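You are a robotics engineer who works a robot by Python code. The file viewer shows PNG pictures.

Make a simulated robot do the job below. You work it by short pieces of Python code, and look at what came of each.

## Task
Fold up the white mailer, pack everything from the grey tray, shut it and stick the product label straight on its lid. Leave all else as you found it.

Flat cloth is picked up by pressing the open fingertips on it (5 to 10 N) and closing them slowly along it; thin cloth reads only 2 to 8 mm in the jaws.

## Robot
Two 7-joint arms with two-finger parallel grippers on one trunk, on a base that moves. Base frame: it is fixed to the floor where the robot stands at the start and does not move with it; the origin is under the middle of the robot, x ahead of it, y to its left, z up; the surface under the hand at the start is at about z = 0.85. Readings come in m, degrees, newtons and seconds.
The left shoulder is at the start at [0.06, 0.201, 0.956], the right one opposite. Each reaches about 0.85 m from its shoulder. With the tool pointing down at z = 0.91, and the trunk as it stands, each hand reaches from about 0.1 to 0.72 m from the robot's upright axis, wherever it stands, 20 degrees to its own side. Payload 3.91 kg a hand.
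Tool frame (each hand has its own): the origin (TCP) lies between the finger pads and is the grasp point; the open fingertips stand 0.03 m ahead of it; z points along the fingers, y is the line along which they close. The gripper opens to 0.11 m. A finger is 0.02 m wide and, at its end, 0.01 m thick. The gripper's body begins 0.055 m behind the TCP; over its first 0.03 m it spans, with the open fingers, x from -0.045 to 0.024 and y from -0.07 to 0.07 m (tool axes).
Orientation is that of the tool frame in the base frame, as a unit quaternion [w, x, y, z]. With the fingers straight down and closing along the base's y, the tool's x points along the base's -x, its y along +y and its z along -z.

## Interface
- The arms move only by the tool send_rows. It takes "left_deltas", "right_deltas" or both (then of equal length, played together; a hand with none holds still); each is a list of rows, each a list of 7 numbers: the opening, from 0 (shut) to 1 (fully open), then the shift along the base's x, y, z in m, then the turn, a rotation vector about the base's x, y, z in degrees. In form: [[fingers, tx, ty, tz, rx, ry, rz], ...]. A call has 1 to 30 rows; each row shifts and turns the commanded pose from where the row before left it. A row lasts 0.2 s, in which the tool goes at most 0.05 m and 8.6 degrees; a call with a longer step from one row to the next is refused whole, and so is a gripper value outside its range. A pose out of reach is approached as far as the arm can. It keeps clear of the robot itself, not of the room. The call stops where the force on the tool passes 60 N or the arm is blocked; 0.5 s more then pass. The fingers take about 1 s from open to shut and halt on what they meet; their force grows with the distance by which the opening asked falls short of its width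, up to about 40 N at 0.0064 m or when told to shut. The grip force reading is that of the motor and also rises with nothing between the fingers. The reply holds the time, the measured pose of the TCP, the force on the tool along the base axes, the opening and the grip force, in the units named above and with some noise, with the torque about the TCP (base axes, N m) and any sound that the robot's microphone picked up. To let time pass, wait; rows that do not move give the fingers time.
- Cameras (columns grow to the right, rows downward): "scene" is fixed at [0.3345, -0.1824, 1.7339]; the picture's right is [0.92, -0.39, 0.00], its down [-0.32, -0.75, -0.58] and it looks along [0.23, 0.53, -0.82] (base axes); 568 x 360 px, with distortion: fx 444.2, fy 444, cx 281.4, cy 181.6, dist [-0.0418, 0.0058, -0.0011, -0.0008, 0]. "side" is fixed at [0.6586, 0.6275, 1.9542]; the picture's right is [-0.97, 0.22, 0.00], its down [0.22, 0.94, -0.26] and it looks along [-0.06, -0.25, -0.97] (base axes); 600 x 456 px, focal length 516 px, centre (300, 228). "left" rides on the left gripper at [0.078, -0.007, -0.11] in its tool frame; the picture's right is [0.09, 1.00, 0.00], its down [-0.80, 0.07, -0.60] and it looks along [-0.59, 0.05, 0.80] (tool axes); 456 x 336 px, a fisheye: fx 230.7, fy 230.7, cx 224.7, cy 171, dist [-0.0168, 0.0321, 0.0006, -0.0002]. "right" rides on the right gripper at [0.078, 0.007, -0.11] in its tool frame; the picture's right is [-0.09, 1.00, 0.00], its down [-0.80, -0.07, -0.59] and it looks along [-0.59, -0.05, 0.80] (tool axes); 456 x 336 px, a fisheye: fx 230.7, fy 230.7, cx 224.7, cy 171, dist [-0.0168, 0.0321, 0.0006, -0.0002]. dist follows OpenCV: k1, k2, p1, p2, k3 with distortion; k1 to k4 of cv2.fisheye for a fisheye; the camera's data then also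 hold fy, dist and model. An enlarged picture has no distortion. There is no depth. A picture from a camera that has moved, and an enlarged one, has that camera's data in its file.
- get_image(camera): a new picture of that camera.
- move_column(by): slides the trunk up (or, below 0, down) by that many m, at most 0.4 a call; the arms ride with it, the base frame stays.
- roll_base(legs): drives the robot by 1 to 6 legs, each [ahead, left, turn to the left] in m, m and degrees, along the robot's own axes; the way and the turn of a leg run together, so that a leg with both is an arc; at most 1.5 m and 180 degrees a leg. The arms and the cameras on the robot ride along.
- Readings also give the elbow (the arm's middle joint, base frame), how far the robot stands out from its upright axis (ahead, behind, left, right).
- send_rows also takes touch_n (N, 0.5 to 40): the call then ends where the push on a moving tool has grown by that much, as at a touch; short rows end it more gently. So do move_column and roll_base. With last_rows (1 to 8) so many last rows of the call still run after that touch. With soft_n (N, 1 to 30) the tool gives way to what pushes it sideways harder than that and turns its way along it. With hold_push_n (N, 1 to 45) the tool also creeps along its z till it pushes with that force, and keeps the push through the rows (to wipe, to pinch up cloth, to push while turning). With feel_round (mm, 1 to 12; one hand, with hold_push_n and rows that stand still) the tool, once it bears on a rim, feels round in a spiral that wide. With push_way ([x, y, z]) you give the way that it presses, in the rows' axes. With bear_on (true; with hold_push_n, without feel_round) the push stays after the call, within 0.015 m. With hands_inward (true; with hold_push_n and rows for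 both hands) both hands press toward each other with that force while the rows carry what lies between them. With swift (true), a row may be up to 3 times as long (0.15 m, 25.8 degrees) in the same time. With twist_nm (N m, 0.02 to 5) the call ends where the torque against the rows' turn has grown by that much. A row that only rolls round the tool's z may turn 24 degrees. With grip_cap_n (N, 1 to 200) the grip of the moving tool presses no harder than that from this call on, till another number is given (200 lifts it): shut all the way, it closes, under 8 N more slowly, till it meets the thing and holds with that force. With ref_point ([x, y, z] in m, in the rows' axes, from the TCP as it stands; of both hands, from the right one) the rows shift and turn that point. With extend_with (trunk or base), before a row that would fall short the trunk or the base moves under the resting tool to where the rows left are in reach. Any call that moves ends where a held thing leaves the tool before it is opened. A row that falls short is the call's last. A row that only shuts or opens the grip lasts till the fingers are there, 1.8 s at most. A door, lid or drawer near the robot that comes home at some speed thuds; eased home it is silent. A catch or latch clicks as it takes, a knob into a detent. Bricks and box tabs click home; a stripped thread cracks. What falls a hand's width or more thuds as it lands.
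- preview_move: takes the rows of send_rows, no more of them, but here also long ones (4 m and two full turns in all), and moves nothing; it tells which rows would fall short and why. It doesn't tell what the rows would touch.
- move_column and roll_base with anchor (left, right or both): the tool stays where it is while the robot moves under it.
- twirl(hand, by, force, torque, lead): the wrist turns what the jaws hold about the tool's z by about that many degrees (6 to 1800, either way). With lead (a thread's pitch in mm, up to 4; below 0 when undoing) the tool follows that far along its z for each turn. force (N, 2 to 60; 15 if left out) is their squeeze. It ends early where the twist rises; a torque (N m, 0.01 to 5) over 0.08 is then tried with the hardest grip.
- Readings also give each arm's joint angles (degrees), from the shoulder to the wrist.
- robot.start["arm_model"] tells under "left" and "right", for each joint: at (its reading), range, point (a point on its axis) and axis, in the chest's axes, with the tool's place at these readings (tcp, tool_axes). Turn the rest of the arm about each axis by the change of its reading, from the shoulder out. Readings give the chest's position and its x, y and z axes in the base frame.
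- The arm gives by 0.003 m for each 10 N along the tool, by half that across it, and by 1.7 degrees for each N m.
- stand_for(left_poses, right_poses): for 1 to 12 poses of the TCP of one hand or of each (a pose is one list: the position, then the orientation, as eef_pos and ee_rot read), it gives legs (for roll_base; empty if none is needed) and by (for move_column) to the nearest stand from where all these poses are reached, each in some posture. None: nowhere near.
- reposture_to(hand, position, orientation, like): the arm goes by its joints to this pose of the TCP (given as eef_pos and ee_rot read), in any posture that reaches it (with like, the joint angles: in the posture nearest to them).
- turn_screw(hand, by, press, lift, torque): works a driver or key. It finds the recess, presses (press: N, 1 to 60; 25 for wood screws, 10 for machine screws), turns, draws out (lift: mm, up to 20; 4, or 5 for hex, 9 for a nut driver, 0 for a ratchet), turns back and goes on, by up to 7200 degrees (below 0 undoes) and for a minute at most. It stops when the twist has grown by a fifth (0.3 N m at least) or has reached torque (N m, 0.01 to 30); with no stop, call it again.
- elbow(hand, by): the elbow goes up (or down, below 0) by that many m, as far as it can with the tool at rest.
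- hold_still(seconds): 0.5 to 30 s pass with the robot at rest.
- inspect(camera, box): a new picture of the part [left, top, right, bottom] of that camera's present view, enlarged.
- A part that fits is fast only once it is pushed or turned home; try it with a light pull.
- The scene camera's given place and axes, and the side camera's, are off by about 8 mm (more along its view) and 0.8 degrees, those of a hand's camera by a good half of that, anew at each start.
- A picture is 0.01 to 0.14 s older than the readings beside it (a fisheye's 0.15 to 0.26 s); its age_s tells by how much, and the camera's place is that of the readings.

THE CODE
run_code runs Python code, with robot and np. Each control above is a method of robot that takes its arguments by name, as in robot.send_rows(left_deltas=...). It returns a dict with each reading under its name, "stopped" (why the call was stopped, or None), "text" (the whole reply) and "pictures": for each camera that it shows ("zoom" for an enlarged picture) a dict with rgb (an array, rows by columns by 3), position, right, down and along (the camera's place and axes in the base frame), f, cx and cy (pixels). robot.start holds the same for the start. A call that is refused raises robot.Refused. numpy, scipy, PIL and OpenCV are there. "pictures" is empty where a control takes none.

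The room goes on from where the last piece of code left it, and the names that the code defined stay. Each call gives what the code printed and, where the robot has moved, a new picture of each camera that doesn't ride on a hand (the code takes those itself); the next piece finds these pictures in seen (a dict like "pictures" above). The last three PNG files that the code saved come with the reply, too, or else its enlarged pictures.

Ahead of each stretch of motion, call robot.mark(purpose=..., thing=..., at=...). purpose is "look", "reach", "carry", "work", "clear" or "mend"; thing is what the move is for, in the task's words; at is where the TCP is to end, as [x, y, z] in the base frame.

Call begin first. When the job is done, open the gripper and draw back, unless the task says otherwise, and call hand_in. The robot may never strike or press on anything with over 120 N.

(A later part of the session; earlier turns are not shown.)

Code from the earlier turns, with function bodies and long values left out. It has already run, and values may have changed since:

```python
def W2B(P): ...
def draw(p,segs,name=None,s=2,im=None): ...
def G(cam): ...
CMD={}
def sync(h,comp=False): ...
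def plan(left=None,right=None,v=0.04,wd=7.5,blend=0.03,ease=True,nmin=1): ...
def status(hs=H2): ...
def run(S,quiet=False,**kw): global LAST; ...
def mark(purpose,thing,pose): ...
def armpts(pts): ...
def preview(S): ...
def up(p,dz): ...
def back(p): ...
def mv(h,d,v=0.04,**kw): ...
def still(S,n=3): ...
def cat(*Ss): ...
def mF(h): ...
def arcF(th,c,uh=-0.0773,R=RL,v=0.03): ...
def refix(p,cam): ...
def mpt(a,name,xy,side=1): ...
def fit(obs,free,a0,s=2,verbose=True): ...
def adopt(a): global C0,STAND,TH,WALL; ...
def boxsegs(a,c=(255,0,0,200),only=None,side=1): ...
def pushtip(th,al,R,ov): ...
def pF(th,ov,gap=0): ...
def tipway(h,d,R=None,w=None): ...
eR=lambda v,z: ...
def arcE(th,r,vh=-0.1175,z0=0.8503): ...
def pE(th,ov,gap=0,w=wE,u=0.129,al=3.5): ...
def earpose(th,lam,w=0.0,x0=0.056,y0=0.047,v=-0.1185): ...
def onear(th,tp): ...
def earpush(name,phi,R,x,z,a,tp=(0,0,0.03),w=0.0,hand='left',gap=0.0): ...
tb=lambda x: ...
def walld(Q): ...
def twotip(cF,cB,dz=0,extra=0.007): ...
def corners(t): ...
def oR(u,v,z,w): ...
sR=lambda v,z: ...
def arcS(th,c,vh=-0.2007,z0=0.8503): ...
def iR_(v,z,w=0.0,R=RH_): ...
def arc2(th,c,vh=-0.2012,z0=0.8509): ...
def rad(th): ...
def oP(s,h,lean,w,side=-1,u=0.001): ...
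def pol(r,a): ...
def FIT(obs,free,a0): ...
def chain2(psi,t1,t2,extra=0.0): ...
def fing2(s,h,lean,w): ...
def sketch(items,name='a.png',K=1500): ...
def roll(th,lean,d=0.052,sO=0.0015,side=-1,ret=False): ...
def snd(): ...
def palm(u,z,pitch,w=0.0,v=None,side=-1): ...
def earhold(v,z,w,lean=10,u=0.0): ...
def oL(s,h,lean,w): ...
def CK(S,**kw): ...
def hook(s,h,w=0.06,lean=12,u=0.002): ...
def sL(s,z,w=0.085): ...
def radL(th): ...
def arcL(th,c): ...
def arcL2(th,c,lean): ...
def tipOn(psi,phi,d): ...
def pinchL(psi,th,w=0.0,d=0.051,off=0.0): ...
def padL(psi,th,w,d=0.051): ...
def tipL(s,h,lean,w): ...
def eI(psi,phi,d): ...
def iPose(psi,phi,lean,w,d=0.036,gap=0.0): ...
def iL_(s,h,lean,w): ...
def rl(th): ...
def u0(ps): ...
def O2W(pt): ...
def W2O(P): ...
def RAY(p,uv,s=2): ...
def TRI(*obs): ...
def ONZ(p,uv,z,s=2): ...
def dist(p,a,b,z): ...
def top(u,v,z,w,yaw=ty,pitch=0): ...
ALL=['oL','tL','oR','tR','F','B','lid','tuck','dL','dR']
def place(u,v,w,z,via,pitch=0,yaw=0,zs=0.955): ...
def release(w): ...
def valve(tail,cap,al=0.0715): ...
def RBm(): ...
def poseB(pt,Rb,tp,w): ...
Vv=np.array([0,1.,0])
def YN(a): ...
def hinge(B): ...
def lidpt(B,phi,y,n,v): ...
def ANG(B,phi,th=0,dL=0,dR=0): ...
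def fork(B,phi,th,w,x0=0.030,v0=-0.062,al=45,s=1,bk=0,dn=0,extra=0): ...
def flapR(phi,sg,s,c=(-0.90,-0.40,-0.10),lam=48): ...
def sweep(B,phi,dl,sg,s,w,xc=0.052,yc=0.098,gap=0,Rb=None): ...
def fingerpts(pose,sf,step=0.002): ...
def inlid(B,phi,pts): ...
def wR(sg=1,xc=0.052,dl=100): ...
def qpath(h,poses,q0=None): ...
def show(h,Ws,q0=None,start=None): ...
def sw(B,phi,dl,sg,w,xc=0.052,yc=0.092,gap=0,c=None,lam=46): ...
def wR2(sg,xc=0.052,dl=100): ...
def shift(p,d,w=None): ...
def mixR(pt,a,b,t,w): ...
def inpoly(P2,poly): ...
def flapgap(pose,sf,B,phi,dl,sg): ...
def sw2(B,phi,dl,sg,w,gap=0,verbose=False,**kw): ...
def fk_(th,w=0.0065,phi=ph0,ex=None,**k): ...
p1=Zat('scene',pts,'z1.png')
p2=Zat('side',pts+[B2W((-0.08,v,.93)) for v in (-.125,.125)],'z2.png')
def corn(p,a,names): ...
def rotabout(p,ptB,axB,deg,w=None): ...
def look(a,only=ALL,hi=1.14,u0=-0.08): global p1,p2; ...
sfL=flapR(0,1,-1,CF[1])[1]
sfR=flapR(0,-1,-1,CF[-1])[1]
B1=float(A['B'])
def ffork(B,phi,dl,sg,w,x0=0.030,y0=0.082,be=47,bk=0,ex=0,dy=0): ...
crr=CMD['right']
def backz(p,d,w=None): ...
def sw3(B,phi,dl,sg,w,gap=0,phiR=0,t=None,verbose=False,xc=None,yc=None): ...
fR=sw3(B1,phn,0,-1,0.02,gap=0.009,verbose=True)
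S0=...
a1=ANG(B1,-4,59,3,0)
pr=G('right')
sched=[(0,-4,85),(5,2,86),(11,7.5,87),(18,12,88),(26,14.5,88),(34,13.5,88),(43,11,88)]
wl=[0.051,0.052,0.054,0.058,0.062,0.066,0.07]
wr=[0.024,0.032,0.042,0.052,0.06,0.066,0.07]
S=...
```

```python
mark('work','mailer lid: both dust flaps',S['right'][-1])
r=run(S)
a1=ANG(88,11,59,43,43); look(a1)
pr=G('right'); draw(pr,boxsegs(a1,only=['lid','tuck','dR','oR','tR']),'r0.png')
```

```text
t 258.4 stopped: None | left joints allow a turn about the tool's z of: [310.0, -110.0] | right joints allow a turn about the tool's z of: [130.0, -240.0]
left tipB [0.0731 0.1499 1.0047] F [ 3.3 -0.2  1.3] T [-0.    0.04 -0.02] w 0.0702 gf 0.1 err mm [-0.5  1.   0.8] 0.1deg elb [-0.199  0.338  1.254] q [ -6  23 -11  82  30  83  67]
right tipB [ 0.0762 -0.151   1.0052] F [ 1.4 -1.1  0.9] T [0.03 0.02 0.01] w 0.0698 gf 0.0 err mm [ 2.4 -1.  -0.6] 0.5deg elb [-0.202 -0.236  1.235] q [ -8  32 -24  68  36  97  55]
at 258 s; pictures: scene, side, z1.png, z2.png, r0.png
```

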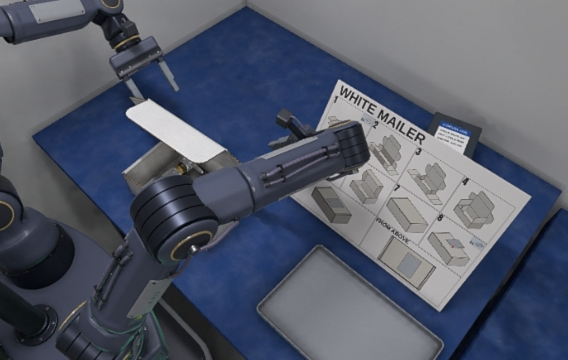

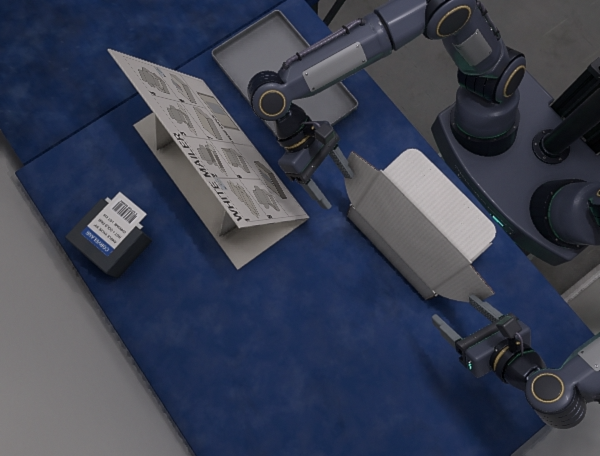

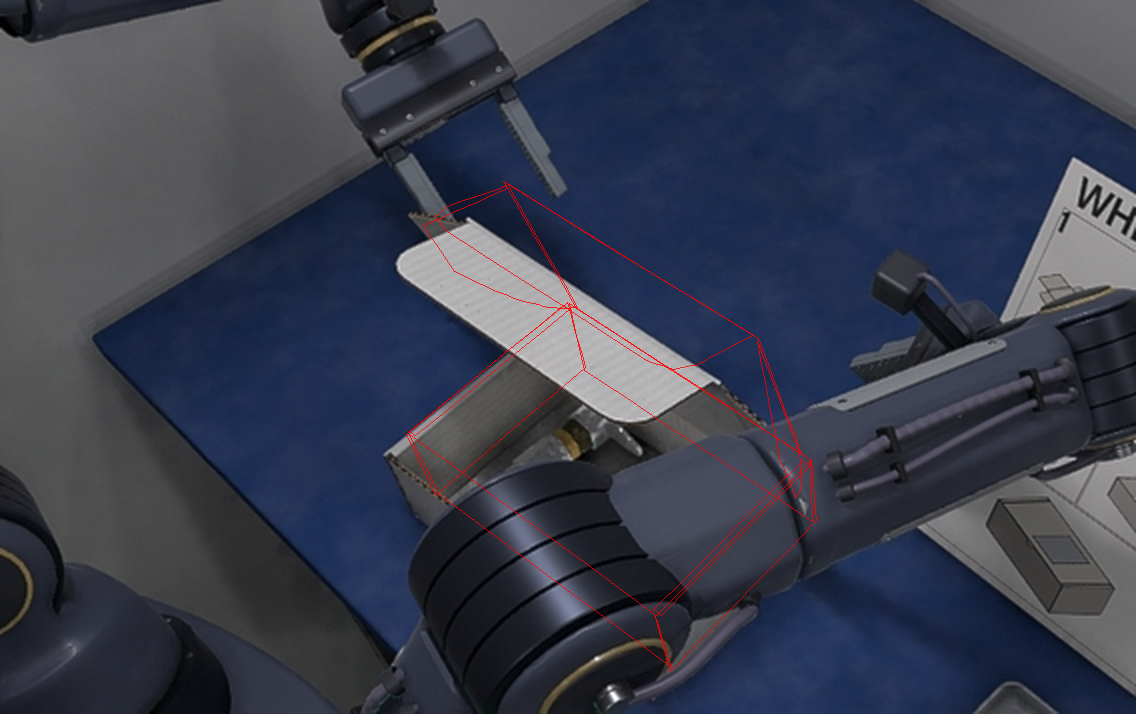

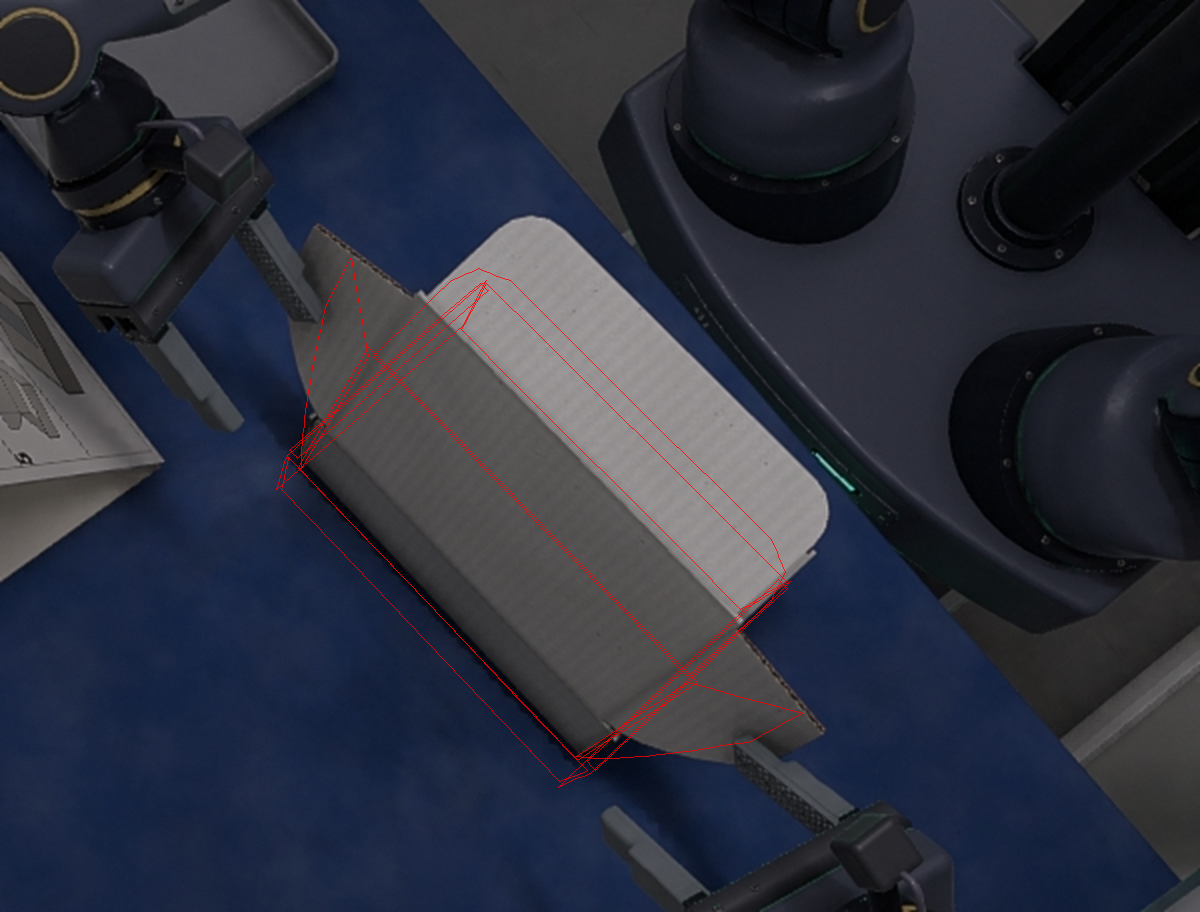

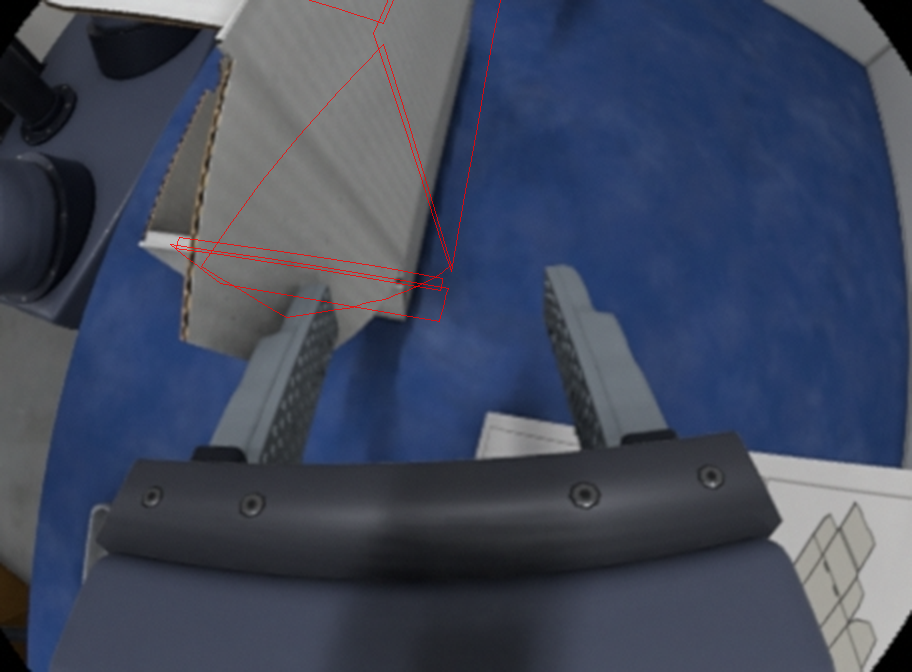

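```python
obs=[(p2,(816,552),'oL',(0.078,0.0803)),(p2,(318,225),'dR',(0.07,0.1245)),(p2,(826,731),'dL',(0.07,-0.1245)),(p2,(420,292),'lid',(0.1548,-0.1125)),(p2,(738,631),'lid',(0.1548,0.1125)),
(p2,(301,465),'B',(0,-0.1202)),(p2,(583,759),'B',(0,0.1202)),(p2,(313,413),'B',(0.0775,-0.1202)),(p2,(615,739),'B',(0.0775,0.1202)),
(p1,(386,455),'oL',(0.078,0.0803)),(p1,(409,213),'dL',(0.07,-0.1245)),(p1,(468,219),'lid',(0.1548,0.1125)),(p1,(719,382),'lid',(0.1548,-0.1125)),(p1,(414,515),'oL',(0,0.0803)),(p1,(398,262),'tuck',(0.066,0.102))]
a0=ANG(88,22,59,12,12); a0.update(rot=0.,du=-0.02,dv=0.)
a2=FIT(obs,['du','dv','rot','B','lid','tuck','dL','dR'],a0)
draw(p1,boxsegs(a2,only=ALL),'z1.png'); draw(p2,boxsegs(a2,only=ALL),'z2.png')
for uv in [(452,40),(622,235),(940,595),(1130,822)]: print(np.round(W2B(ONZ(p2,uv,0.85)),3))
```

```text
{'du': -21.99, 'dv': -3.3, 'rot': -0.65, 'B': 90.88, 'lid': 14.43, 'tuck': 59.99, 'dL': 11.86, 'dR': 5.95} res mm [2.6 0.6 1.3 1.8 2.4 3.9 4.  6.1 2.  0.6 0.9 1.3 1.5 2.1 0.7]
[-0.215 -0.269  0.85 ]
[-0.199 -0.098  0.85 ]
[-0.175  0.195  0.85 ]
[-0.156  0.361  0.85 ]
at 258 s; pictures: z1.png, z2.png
```

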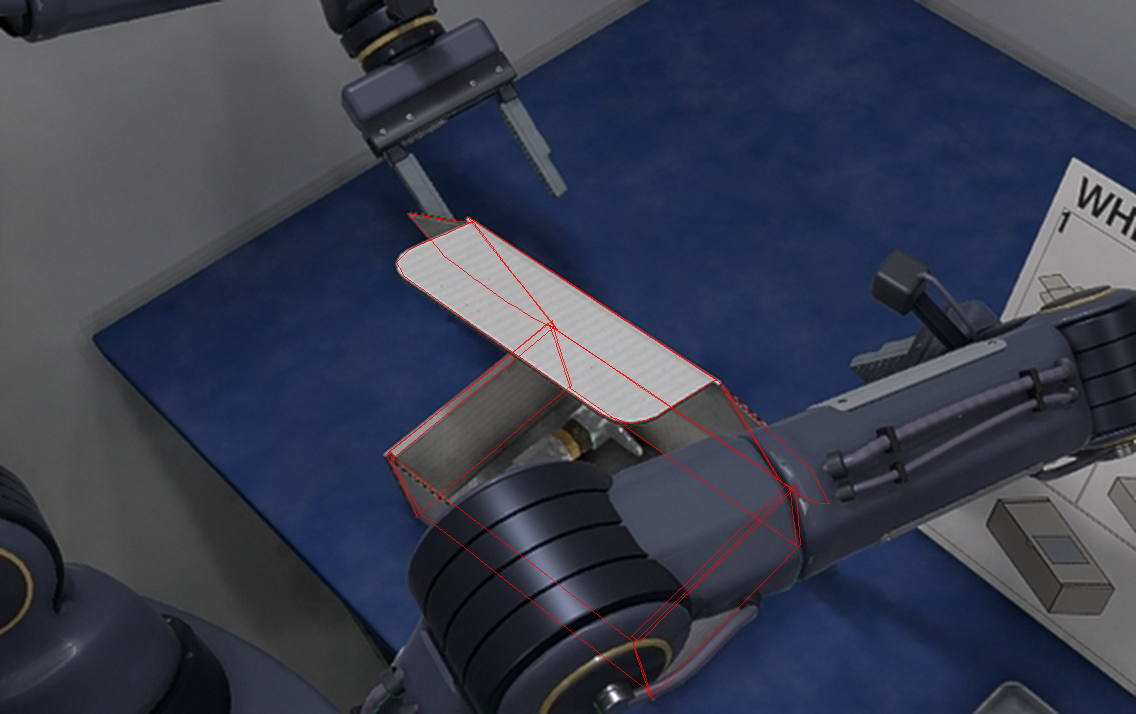

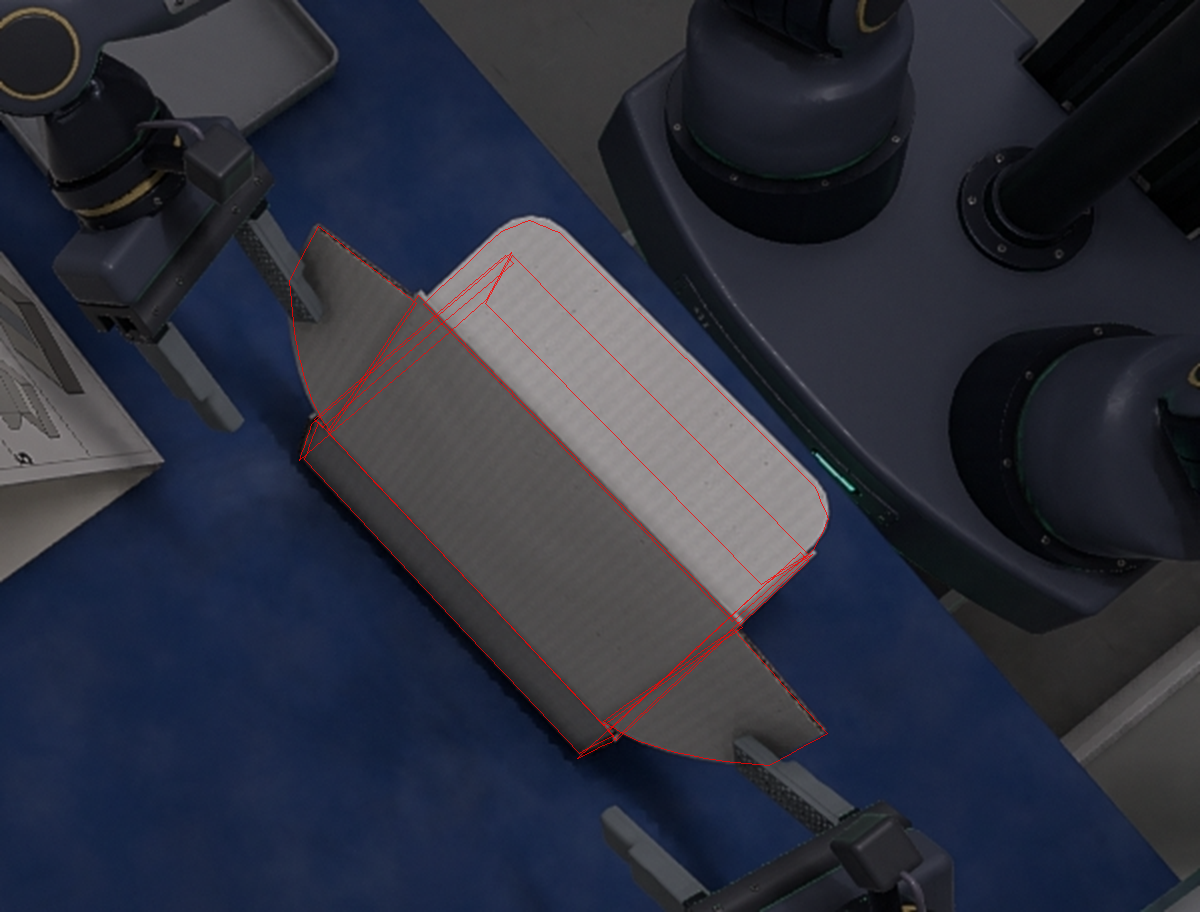

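```python
A=adopt(a2) or a2; status()
B1=86.5; phn=-1.0
cl=CMD['left']; crr=CMD['right']
def ffork(B,phi,dl,sg,w,x0=0.034,y0=0.084,be=50,bk=0,ex=0,dy=0):
    Y,N=YN(phi); O=sg*Vv; d=np.radians(dl); f=O*np.cos(d)+N*np.sin(d); m=-N*np.cos(d)+O*np.sin(d)
    pt=lidpt(B,phi,y0+dy,0,sg*0.111)+x0*f+0.02*np.sin(np.radians(ex))*m
    d=np.radians(dl+ex); f=O*np.cos(d)+N*np.sin(d); b=np.radians(be)
    z=-(f*np.cos(b)+Y*np.sin(b)); x=-f*np.sin(b)+Y*np.cos(b); y=np.cross(z,x)
    return poseB(pt-bk*z,np.stack([x,y,z],1),(0,0,0.03),w)
def prefork(sg,d): return ffork(B1,phn,d,sg,0.042,y0=0.062,x0=0.058,bk=0.040)
pL=prefork(1,4); pR=prefork(-1,2); print(tb(pL),tb(pR))
WLl=[mixR((0.112,0.158,1.008),cl,pL,0.35,0.048),mixR((0.108,0.182,1.016),cl,pL,0.8,0.042),mixR((0.098,0.196,1.022),cl,pL,1,0.042),pL]
WRr=[mixR((0.112,-0.153,1.008),crr,pR,0.35,0.048),mixR((0.108,-0.182,1.016),crr,pR,0.8,0.042),mixR((0.098,-0.196,1.022),crr,pR,1,0.042),pR]
S=plan(left=WLl,right=WRr,v=0.014,wd=8.0,blend=0.008)
print(CK(S,ang=ANG(B1,phn,60,4,2),skip=('dL','dR')))
for a,b in zip(S['left'],S['right']):
    q=inlid(B1,phn,fingerpts(a,sfL)); q2=inlid(B1,phn,fingerpts(b,sfR))
    print(tb(a),round(a[2],3),'F n max',round(q[q[:,2]<0.183][:,1].max(),4) if (q[:,2]<0.183).any() else None,tb(b),round(q2[q2[:,2]>-0.183][:,1].max(),4) if (q2[:,2]>-0.183).any() else None)
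```

```text
box frame [0.3614 0.4189 0.    ] 28.021962234815714
left tipB [0.0934 0.1542 1.0047] F [ 3.3 -0.2  1.3] T [-0.    0.04 -0.02] w 0.0702 gf 0.1 err mm [-0.5  1.   0.8] 0.1deg elb [-0.181  0.34   1.254] q [ -6  23 -11  82  30  83  67]
right tipB [ 0.0999 -0.1466  1.0052] F [ 1.4 -1.1  0.9] T [0.03 0.02 0.01] w 0.0698 gf 0.0 err mm [ 2.4 -1.  -0.6] 0.5deg elb [-0.177 -0.235  1.235] q [ -8  32 -24  68  36  97  55]
[0.0795 0.1945 1.0215] [ 0.0824 -0.1947  1.0214]
7 rows {'left -ikerr': (-0.0001, 0), 'left jmargin': (32.8845, (0, 6)), 'left wall': (0.0617, 4), 'left stand': (0.3327, 0), 'left table': (0.1451, 0), 'right -ikerr': (-0.0001, 0), 'right jmargin': (18.2564, (4, 6)), 'right wall': (0.4286, 1), 'right stand': (0.0796, 1), 'right table': (0.1451, 0), 'hand-hand': (0.2736, 0), 'arm-arm': (0.2928, 5)}
{'left': array([-10,  14, -17,  88,  25,  78,  86]), 'right': array([-10,  26, -31,  70,  31,  95,  70])}
[0.1004 0.1549 1.0054] 0.062 F n max 0.0311 [ 0.1035 -0.1487  1.0066] 0.0282
[0.1106 0.1617 1.0091] 0.048 F n max 0.0146 [ 0.1111 -0.1583  1.0095] 0.0143
[0.1094 0.1736 1.0132] 0.044 F n max 0.0143 [ 0.1096 -0.1705  1.0128] 0.0144
[0.1056 0.1849 1.0173] 0.042 F n max 0.0109 [ 0.1068 -0.1824  1.0164] 0.01
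[0.098  0.1938 1.0211] 0.042 F n max None [ 0.1002 -0.1922  1.0204] None
[0.0858 0.195  1.0217] 0.042 F n max None [ 0.0887 -0.1952  1.0217] None
[0.0795 0.1945 1.0215] 0.042 F n max None [ 0.0824 -0.1947  1.0214] None
at 258 s; pictures: none, as the robot has not moved
```

```python
WLl=[mixR((0.118,0.160,1.008),cl,pL,0.35,0.046),mixR((0.115,0.182,1.016),cl,pL,0.8,0.042),mixR((0.102,0.196,1.022),cl,pL,1,0.042),pL]
WRr=[mixR((0.118,-0.156,1.008),crr,pR,0.35,0.046),mixR((0.115,-0.182,1.016),crr,pR,0.8,0.042),mixR((0.102,-0.196,1.022),crr,pR,1,0.042),pR]
S=plan(left=WLl,right=WRr,v=0.016,wd=8.0,blend=0.008)
mark('mend','mailer lid: both dust flaps',pR)
r=run(S); sync('left'); sync('right')
a1=ANG(B1,phn,60,3,1); look(a1)
pl=G('left'); draw(pl,boxsegs(a1,only=['lid','tuck','dL','oL','tL']),'l0.png')
```

```text
t 260.9 stopped: None | left joints allow a turn about the tool's z of: [260.0, -90.0] | right joints allow a turn about the tool's z of: [110.0, -260.0]
left tipB [0.08   0.1952 1.0196] F [0.1 1.3 0.6] T [-0.01 -0.02  0.  ] w 0.0416 gf 0.0 err mm [ 0.6  0.8 -1.9] 0.3deg elb [-0.231  0.349  1.268] q [-10  14 -17  88  24  78  86]
right tipB [ 0.0844 -0.194   1.0224] F [-0.  -0.1  0. ] T [-0.01  0.02  0.  ] w 0.0426 gf 0.1 err mm [2.1 0.6 1. ] 0.3deg elb [-0.207 -0.231  1.249] q [-11  26 -33  70  32  96  70]
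at 261 s; pictures: scene, side, z1.png, z2.png, l0.png
```

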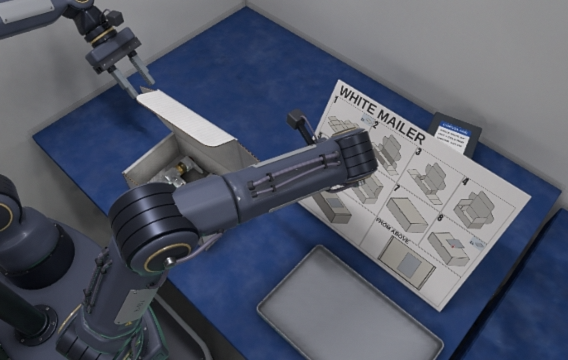

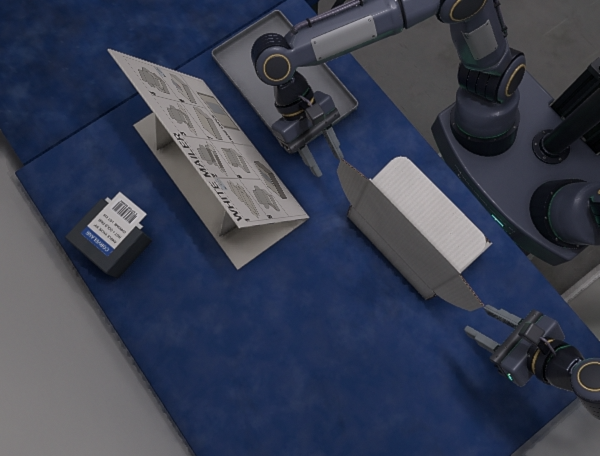

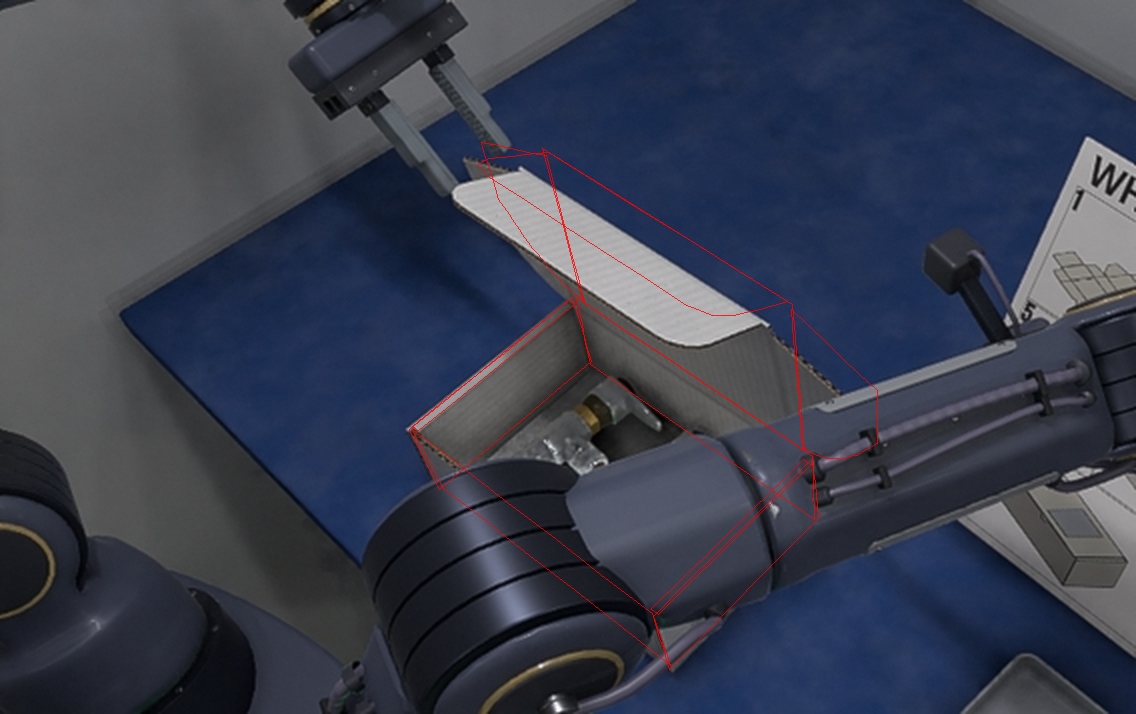

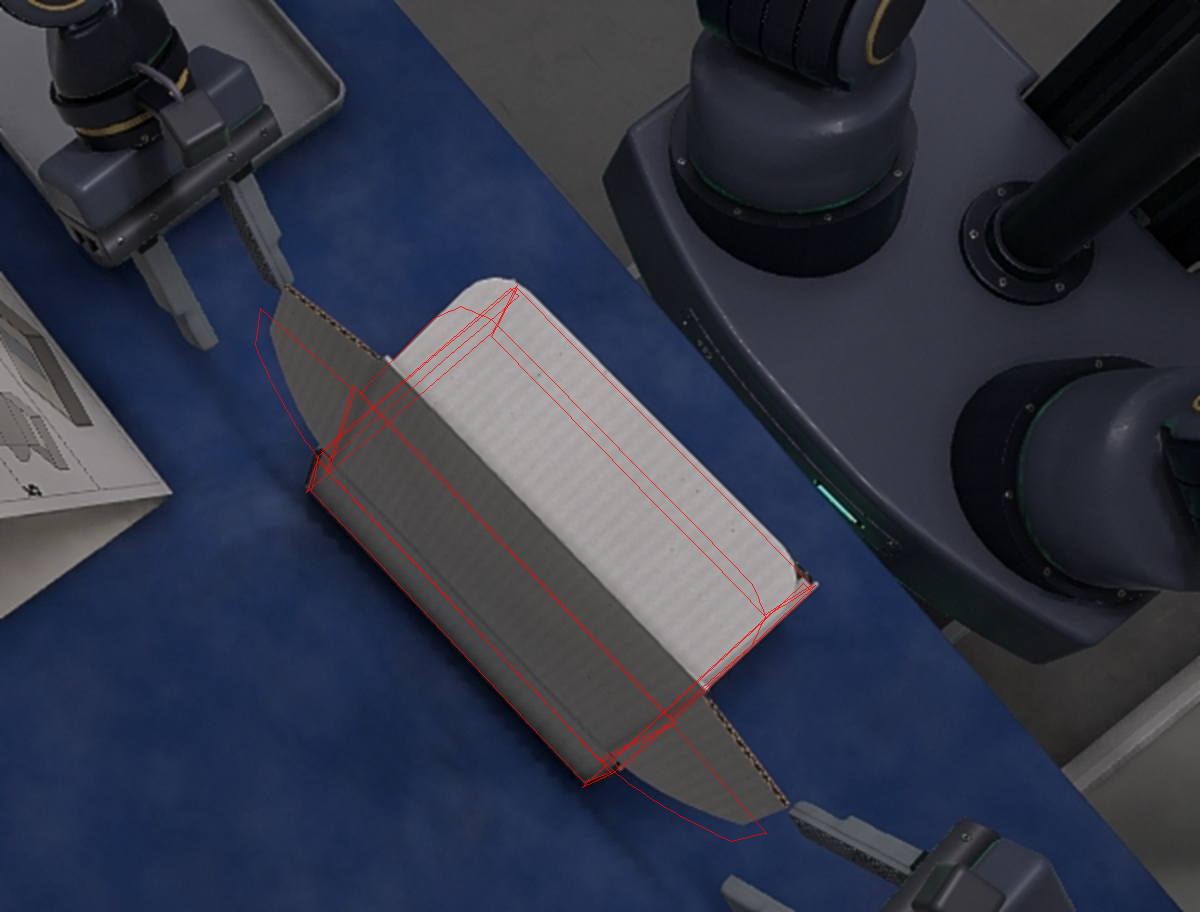

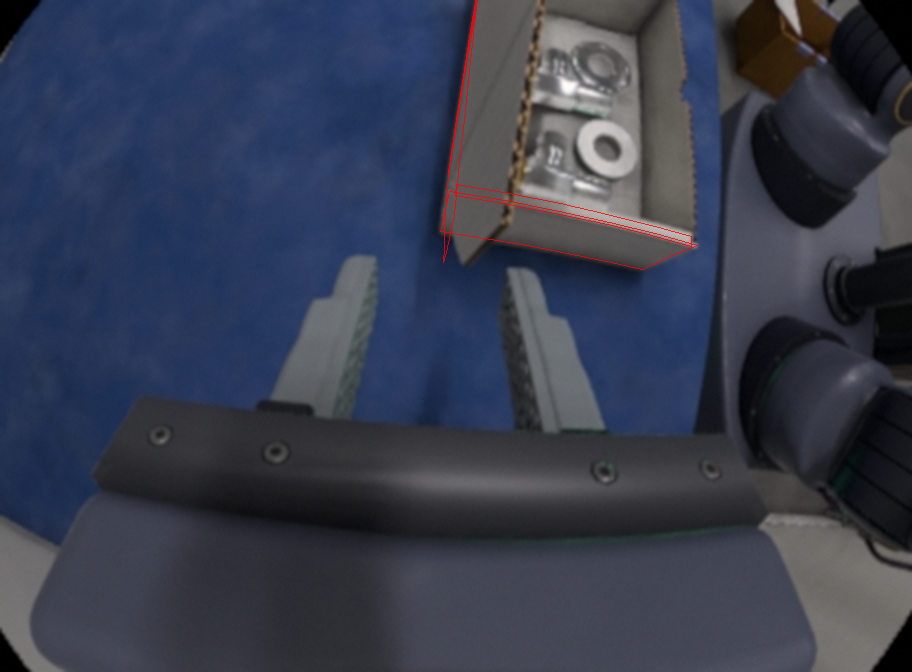

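```python
obs=[(p2,(818,584),'oL',(0.078,0.0803)),(p2,(288,287),'dR',(0.07,0.1245)),(p2,(271,330),'dR',(0.07,0.069)),(p2,(788,805),'dL',(0.07,-0.1245)),(p2,(745,824),'dL',(0.07,-0.069)),(p2,(386,357),'lid',(0.1548,-0.1125)),(p2,(706,690),'lid',(0.1548,0.1125)),
(p2,(307,488),'B',(0,-0.1202)),(p2,(585,785),'B',(0,0.1202)),
(p1,(409,430),'oL',(0.078,0.0803)),(p1,(465,158),'dL',(0.07,-0.1245)),(p1,(520,169),'lid',(0.1548,0.1125)),(p1,(767,325),'lid',(0.1548,-0.1125)),(p1,(453,194),'tuck',(0.066,0.102)),(p1,(581,302),'lid',(0,0.1125))]
a2=FIT(obs,['du','dv','rot','B','lid','tuck','dL','dR'],ANG(88,6,60,3,1))
draw(p1,boxsegs(a2,only=ALL),'z1.png'); draw(p2,boxsegs(a2,only=ALL),'z2.png'); draw(pl,boxsegs(a2,only=ALL),'l0.png')
```

```text
{'du': -0.29, 'dv': -0.75, 'rot': -0.04, 'B': 87.76, 'lid': 8.71, 'tuck': 57.99, 'dL': 3.18, 'dR': 2.23} res mm [1.8 1.  0.2 1.3 1.1 0.5 1.4 3.  2.3 0.7 1.4 0.8 2.5 0.7 1.9]
at 261 s; pictures: z1.png, z2.png, l0.png
```

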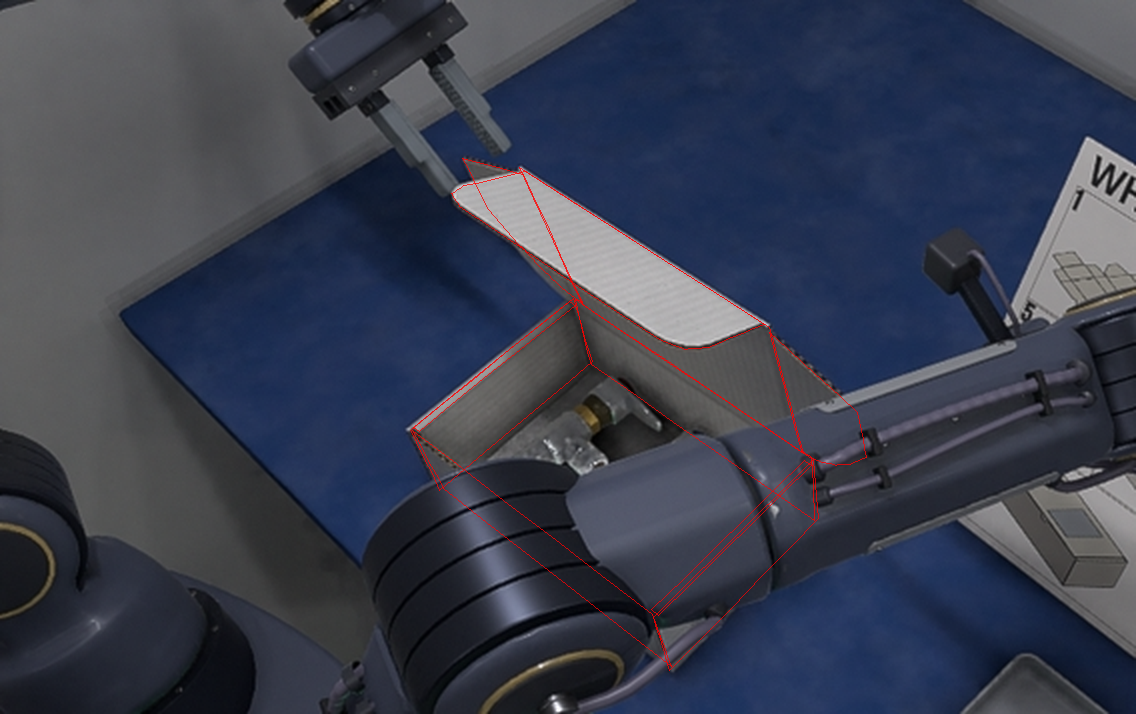

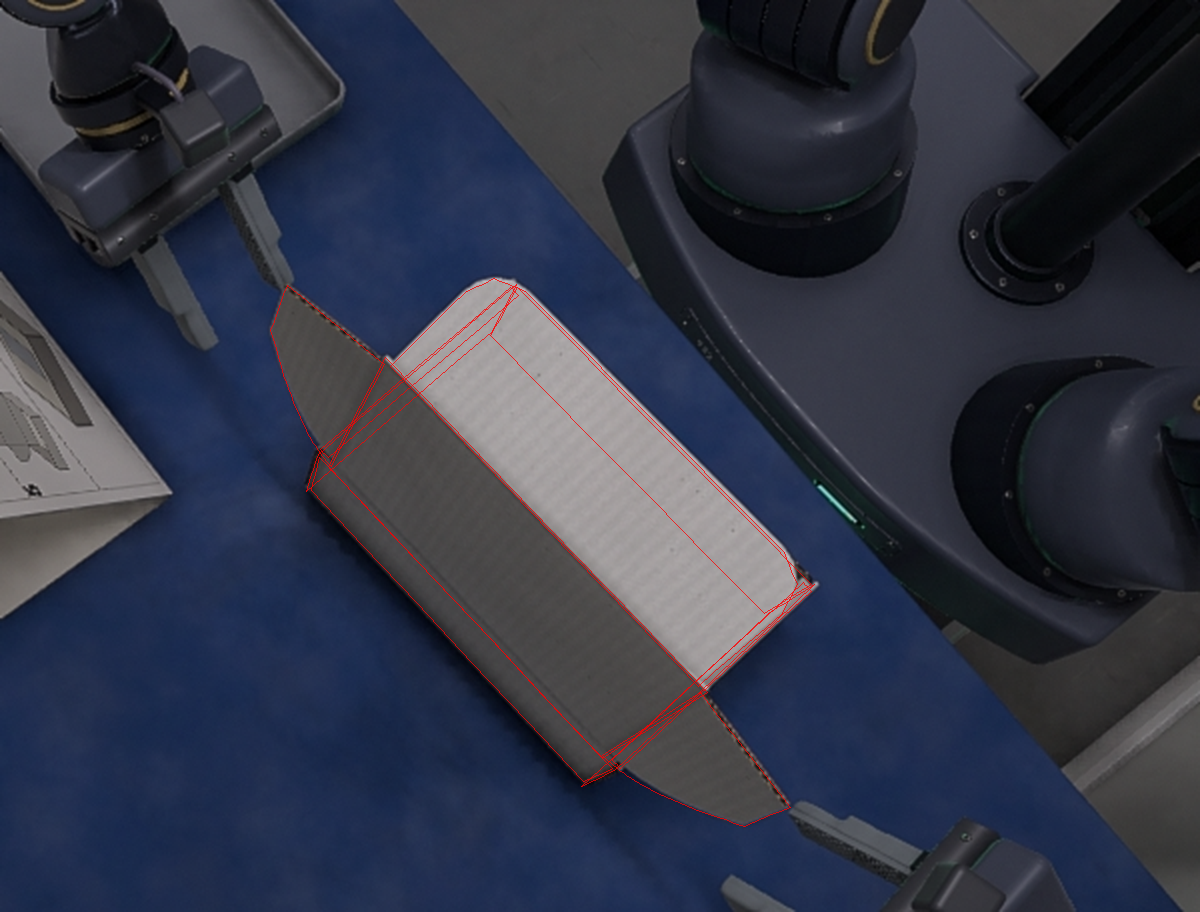

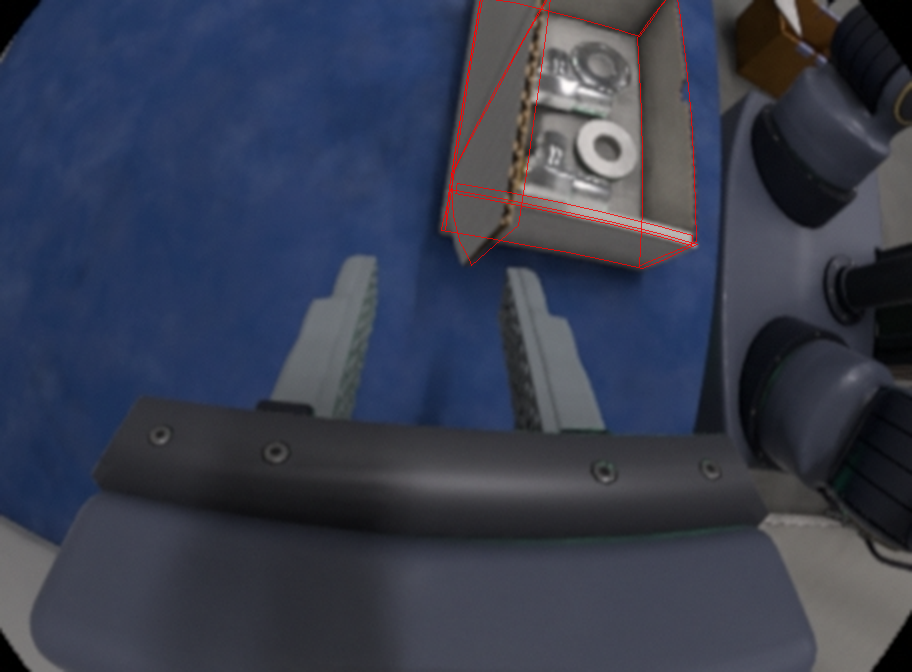

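```python
A=adopt(a2) or a2
B1=87.8; phn=6.0
def ff(d,sg,w=0.0055,**k): return ffork(B1,phn,d,sg,w,ex=min(5,max(0,d-3)/3),dy=-0.0015*min(1,max(0,d-3)/30),**k)
Sin={}
for h,sg,d0 in(('left',1,3),('right',-1,2.2)):
    Sin[h]=[ffork(B1,phn,d0,sg,0.034,y0=0.068,x0=0.052,bk=0.040),ffork(B1,phn,d0,sg,0.024,y0=0.074,x0=0.046,bk=0.026),ffork(B1,phn,d0,sg,0.014,y0=0.080,x0=0.038,bk=0.010),ffork(B1,phn,d0,sg,0.0055)]
dl2=[4,9,15,22,29,36,43,50,57,63,68]
S={h:Sin[h]+[ff(d,sg) for d in dl2] for h,sg in(('left',1),('right',-1))}
print(CK(S,ang=lambda i:ANG(B1,phn,58,*(2*[dl2[max(0,i-4)]])),skip=('dL','dR')))
for h in S:
    print(h); show(h,[(str(i),p) for i,p in enumerate(S[h]) if i in(0,3,8,10,11,12,13,14)])
print(preview(S))
```

```text
box frame [0.3615 0.4181 0.    ] 27.979846552325288
15 rows {'left -ikerr': (-0.0002, 3), 'left jmargin': (1.0, (11, 7)), 'left wall': (0.0655, 10), 'left stand': (0.3344, 14), 'left table': (0.1501, 14), 'right -ikerr': (-0.0002, 3), 'right jmargin': (1.0, (13, 7)), 'right wall': (0.5032, 0), 'right stand': (0.1283, 0), 'right table': (0.1501, 14), 'hand-hand': (0.1753, 14), 'arm-arm': (0.229, 14)}
{'left': array([ 59, -29,  74, 124,  14,  24, 171]), 'right': array([ 24, -10,  36, 123, -10,  25, 171])}
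left
  0 [-11   8 -16  94  24  71  83] 0.0 elb [-0.26  0.36  1.27]
  3 [-15  10 -13  97  24  65  86] 0.0 elb [-0.25  0.35  1.27]
  8 [-21  -2 -11 114  12  38 124] 0.0 elb [-0.32  0.38  1.27]
  10 [-21  -6  -3 120  -8  29 158] 0.0 elb [-0.34  0.38  1.27]
  11 [ 11  -7  31 122 -13  26 171] 0.0 elb [-0.35  0.37  1.27]
  12 [ 45 -15  63 124  -3  24 171] 0.0 elb [-0.37  0.32  1.28]
  13 [ 54 -22  71 124   6  23 171] 0.0 elb [-0.39  0.27  1.29]
  14 [ 59 -29  74 124  14  24 171] 0.0 elb [-0.4   0.23  1.28]
right
  0 [-14  19 -33  79  31  88  66] 0.0 elb [-0.24 -0.24  1.27]
  3 [-19  19 -31  84  31  81  69] 0.0 elb [-0.25 -0.23  1.27]
  8 [-29   2 -33 105  25  52  98] 0.0 elb [-0.34 -0.26  1.28]
  10 [-32  -4 -29 113  13  38 121] 0.0001 elb [-0.37 -0.27  1.27]
  11 [-31  -6 -24 117   4  33 137] 0.0 elb [-0.39 -0.28  1.27]
  12 [-28  -8 -18 119  -8  29 155] 0.0 elb [-0.39 -0.28  1.26]
  13 [-19  -8  -6 121 -17  27 171] 0.0 elb [-0.4  -0.27  1.27]
  14 [ 24 -10  36 123 -10  25 171] 0.0 elb [-0.41 -0.23  1.28]
preview: every row is in reach
None
at 261 s; pictures: scene, side
```

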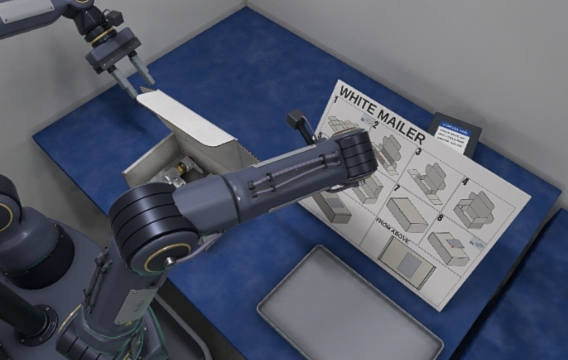

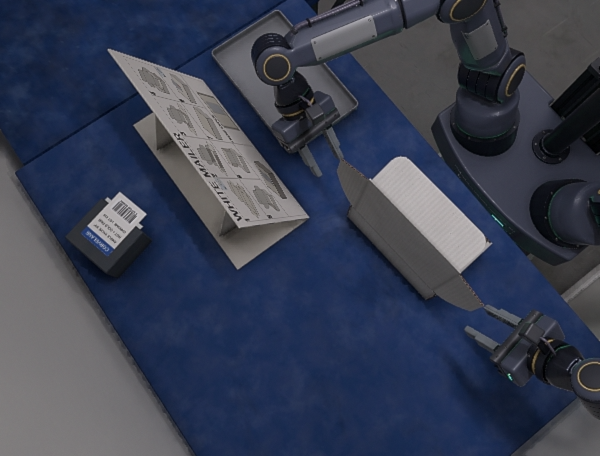

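```python
for be,x0,y0 in ((62,0.038,0.080),(70,0.042,0.082)):
    S={h:[ffork(B1,phn,3,sg,0.03,be=be,x0=x0+0.02,y0=y0-0.01,bk=0.04)]+[ff(d,sg,be=be,x0=x0,y0=y0) for d in dl2] for h,sg in(('left',1),('right',-1))}
    print(be,CK(S,ang=lambda i:ANG(B1,phn,58,*(2*[dl2[max(0,i-1)]])),skip=('dL','dR')))
    for h in S:
        print(h); show(h,[(str(([0]+dl2)[i]),p) for i,p in enumerate(S[h]) if i in(1,7,8,9,10,11)])
```

```text
62 12 rows {'left -ikerr': (-0.0003, 11), 'left jmargin': (1.0, (8, 7)), 'left wall': (0.0732, 8), 'left stand': (0.3345, 11), 'left table': (0.1474, 11), 'right -ikerr': (-0.0001, 11), 'right jmargin': (1.0, (10, 7)), 'right wall': (0.5116, 0), 'right stand': (0.1327, 1), 'right table': (0.1474, 11), 'hand-hand': (0.1664, 11), 'arm-arm': (0.2096, 11)}
{'left': array([-28,   1,   6, 115, -39,  48, 171]), 'right': array([ -3,  -3,  15, 114, -23,  43, 171])}
left
  4 [-22  11 -14  95  10  65 100] 0.0001 elb [-0.25  0.34  1.28]
  43 [-33  -1 -11 112 -16  44 167] 0.0 elb [-0.31  0.37  1.27]
  50 [  4  -1  29 114 -22  43 171] 0.0001 elb [-0.32  0.37  1.27]
  57 [ 65 -16  81 115  -1  40 171] 0.0 elb [-0.35  0.29  1.29]
  63 [ 67 -24  81 115   7  39 171] 0.0 elb [-0.37  0.25  1.29]
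  68 [ 69 -30  81 115  14  40 171] 0.0 elb [-0.38  0.21  1.29]
right
  4 [-27  17 -34  85  19  76  79] 0.0 elb [-0.26 -0.22  1.28]
  43 [-43   0 -36 107  -2  48 137] 0.0 elb [-0.35 -0.26  1.27]
  50 [-45  -2 -34 109  -9  46 151] 0.0 elb [-0.36 -0.27  1.27]
  57 [-46  -3 -31 112 -16  44 165] 0.0 elb [-0.37 -0.27  1.27]
  63 [ -7  -3   9 113 -18  43 171] 0.0 elb [-0.37 -0.26  1.27]
  68 [ 56 -10  68 114  -8  40 171] 0.0 elb [-0.38 -0.21  1.29]
70 12 rows {'left -ikerr': (-0.0001, 0), 'left jmargin': (1.0, (8, 7)), 'left wall': (0.0857, 7), 'left stand': (0.3371, 11), 'left table': (0.1502, 11), 'right -ikerr': (-0.0001, 11), 'right jmargin': (1.0, (10, 7)), 'right wall': (0.5137, 0), 'right stand': (0.1343, 1), 'right table': (0.1502, 11), 'hand-hand': (0.161, 11), 'arm-arm': (0.1939, 11), 'left tuck': (0.0028, 11), 'right tuck': (0.0028, 11)}
{'left': array([-104,   31,  -95,  109,   13,   51,  171]), 'right': array([-67,   1, -48, 108, -22,  54, 171])}
left
  4 [-26  12 -14  92   1  68 108] 0.0 elb [-0.25  0.34  1.28]
  43 [-38   3 -14 107 -17  54 169] 0.0 elb [-0.3   0.36  1.28]
  50 [-95   9 -75 108 -10  52 171] 0.0 elb [-0.32  0.32  1.29]
  57 [-103   17  -87  109   -1   51  171] 0.0 elb [-0.34  0.28  1.29]
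  63 [-104   25  -92  109    7   50  171] 0.0 elb [-0.35  0.24  1.29]
  68 [-104   31  -95  109   13   51  171] 0.0 elb [-0.36  0.2   1.29]
right
  4 [-33  17 -35  84  11  76  85] 0.0 elb [-0.27 -0.21  1.28]
  43 [-49   4 -40 102  -6  57 142] 0.0 elb [-0.34 -0.25  1.28]
  50 [-52   2 -39 104 -11  55 154] 0.0 elb [-0.35 -0.25  1.28]
  57 [-53   1 -38 106 -16  54 166] 0.0 elb [-0.35 -0.26  1.28]
  63 [-68   1 -51 107 -19  54 171] 0.0 elb [-0.35 -0.26  1.28]
  68 [-103   11  -92  108   -7   51  171] 0.0 elb [-0.36 -0.2   1.29]
at 261 s; pictures: none, as the robot has not moved
```

```python
FF=dict(x0=0.050,y0=0.099,be=48)
def ff(d,sg,w=0.004,**k): return ffork(B1,phn,d,sg,w,ex=min(4.5,max(0,d-3)/3),dy=-0.0012*min(1,max(0,d-3)/30),**FF,**k)
Sin={}
for h,sg,d0 in(('left',1,3),('right',-1,2.2)):
    Sin[h]=[ffork(B1,phn,d0,sg,0.030,x0=0.080,y0=0.102,be=49),ffork(B1,phn,d0,sg,0.018,x0=0.064,y0=0.102,be=48),ffork(B1,phn,d0,sg,0.008,x0=0.053,y0=0.100,be=48),ffork(B1,phn,d0,sg,0.004,**FF)]
dl2=[4,9,15,22,29,36,42,48,53,57,59]
S={h:Sin[h]+[ff(d,sg) for d in dl2] for h,sg in(('left',1),('right',-1))}
print(tb(CMD['left']),[tb(p) for p in Sin['left']])
print(CK(S,ang=lambda i:ANG(B1,phn,58,*(2*[dl2[max(0,i-4)]])),skip=('dL','dR')))
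print(CK({h:S[h][:3] for h in S},ang=ANG(B1,6.5,58,3,2.2)))
print(preview(S))
```

```text
[0.0801 0.196  1.0196] [array([0.0671, 0.1909, 1.0298]), array([0.068 , 0.1749, 1.0299]), array([0.0688, 0.1639, 1.028 ]), array([0.069 , 0.1609, 1.027 ])]
15 rows {'left -ikerr': (-0.0002, 2), 'left jmargin': (1.0, (12, 7)), 'left wall': (0.0639, 10), 'left stand': (0.3562, 14), 'left table': (0.1638, 14), 'right -ikerr': (-0.0002, 2), 'right jmargin': (16.664, (14, 7)), 'right wall': (0.503, 0), 'right stand': (0.1317, 0), 'right table': (0.1638, 14), 'hand-hand': (0.2215, 14), 'arm-arm': (0.2928, 14)}
{'left': array([ 33, -19,  51, 126,  -1,  25, 171]), 'right': array([-21, -12, -11, 121,  -7,  30, 155])}
3 rows {'left -ikerr': (-0.0002, 2), 'left jmargin': (42.7768, (0, 6)), 'left wall': (0.068, 0), 'left stand': (0.3679, 2), 'left table': (0.1698, 2), 'right -ikerr': (-0.0002, 2), 'right jmargin': (25.7596, (0, 6)), 'right wall': (0.503, 0), 'right stand': (0.1317, 0), 'right table': (0.1699, 2), 'hand-hand': (0.3118, 2), 'arm-arm': (0.2928, 2), 'left dL': (0.003, 2), 'right dR': (0.0029, 2)}
{'left': array([-13,   9, -14,  95,  26,  69,  84]), 'right': array([-16,  19, -32,  81,  32,  86,  67])}
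preview: every row is in reach
None
at 261 s; pictures: scene, side
```

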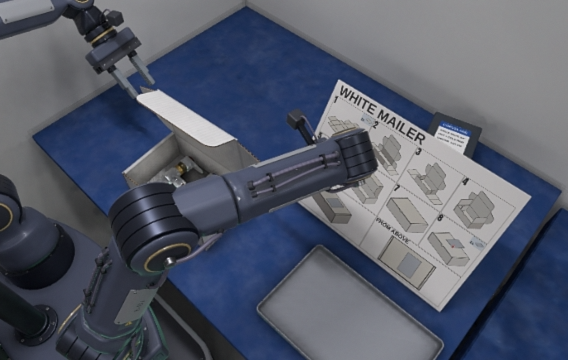

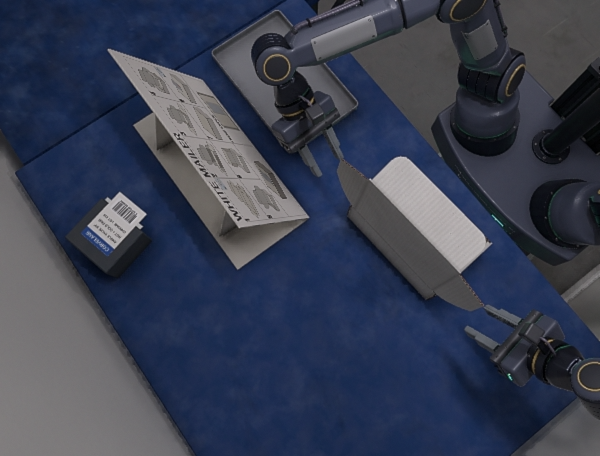

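```python
mark('work','mailer lid: both dust flaps',S['right'][-1])
n1=4+dl2.index(48)+1
r=run({h:S[h][:n1] for h in S})
a1=ANG(B1,phn,58,48,48); look(a1)
pl=G('left'); draw(pl,boxsegs(a1,only=['lid','tuck','dL','oL','tL']),'l0.png')
```

```text
t 264.3 stopped: None | left joints allow a turn about the tool's z of: [360.0, -70.0] | right joints allow a turn about the tool's z of: [50.0, -360.0]
left tipB [0.0356 0.1453 1.0227] F [-0.6 -0.3  0.8] T [-0.02  0.05 -0.18] w 0.0048 gf 6.8 err mm [-0.1 -0.2  0.5] 0.4deg elb [-0.37   0.389  1.266] q [-12 -10   8 123 -10  29 165]
right tipB [ 0.0351 -0.1466  1.0216] F [-0.2  0.2  0. ] T [0.01 0.08 0.1 ] w 0.0046 gf 4.1 err mm [-0.8 -0.9 -0.7] 0.3deg elb [-0.409 -0.277  1.26 ] q [-25 -10 -21 116   9  37 128]
at 264 s; pictures: scene, side, z1.png, z2.png, l0.png
```

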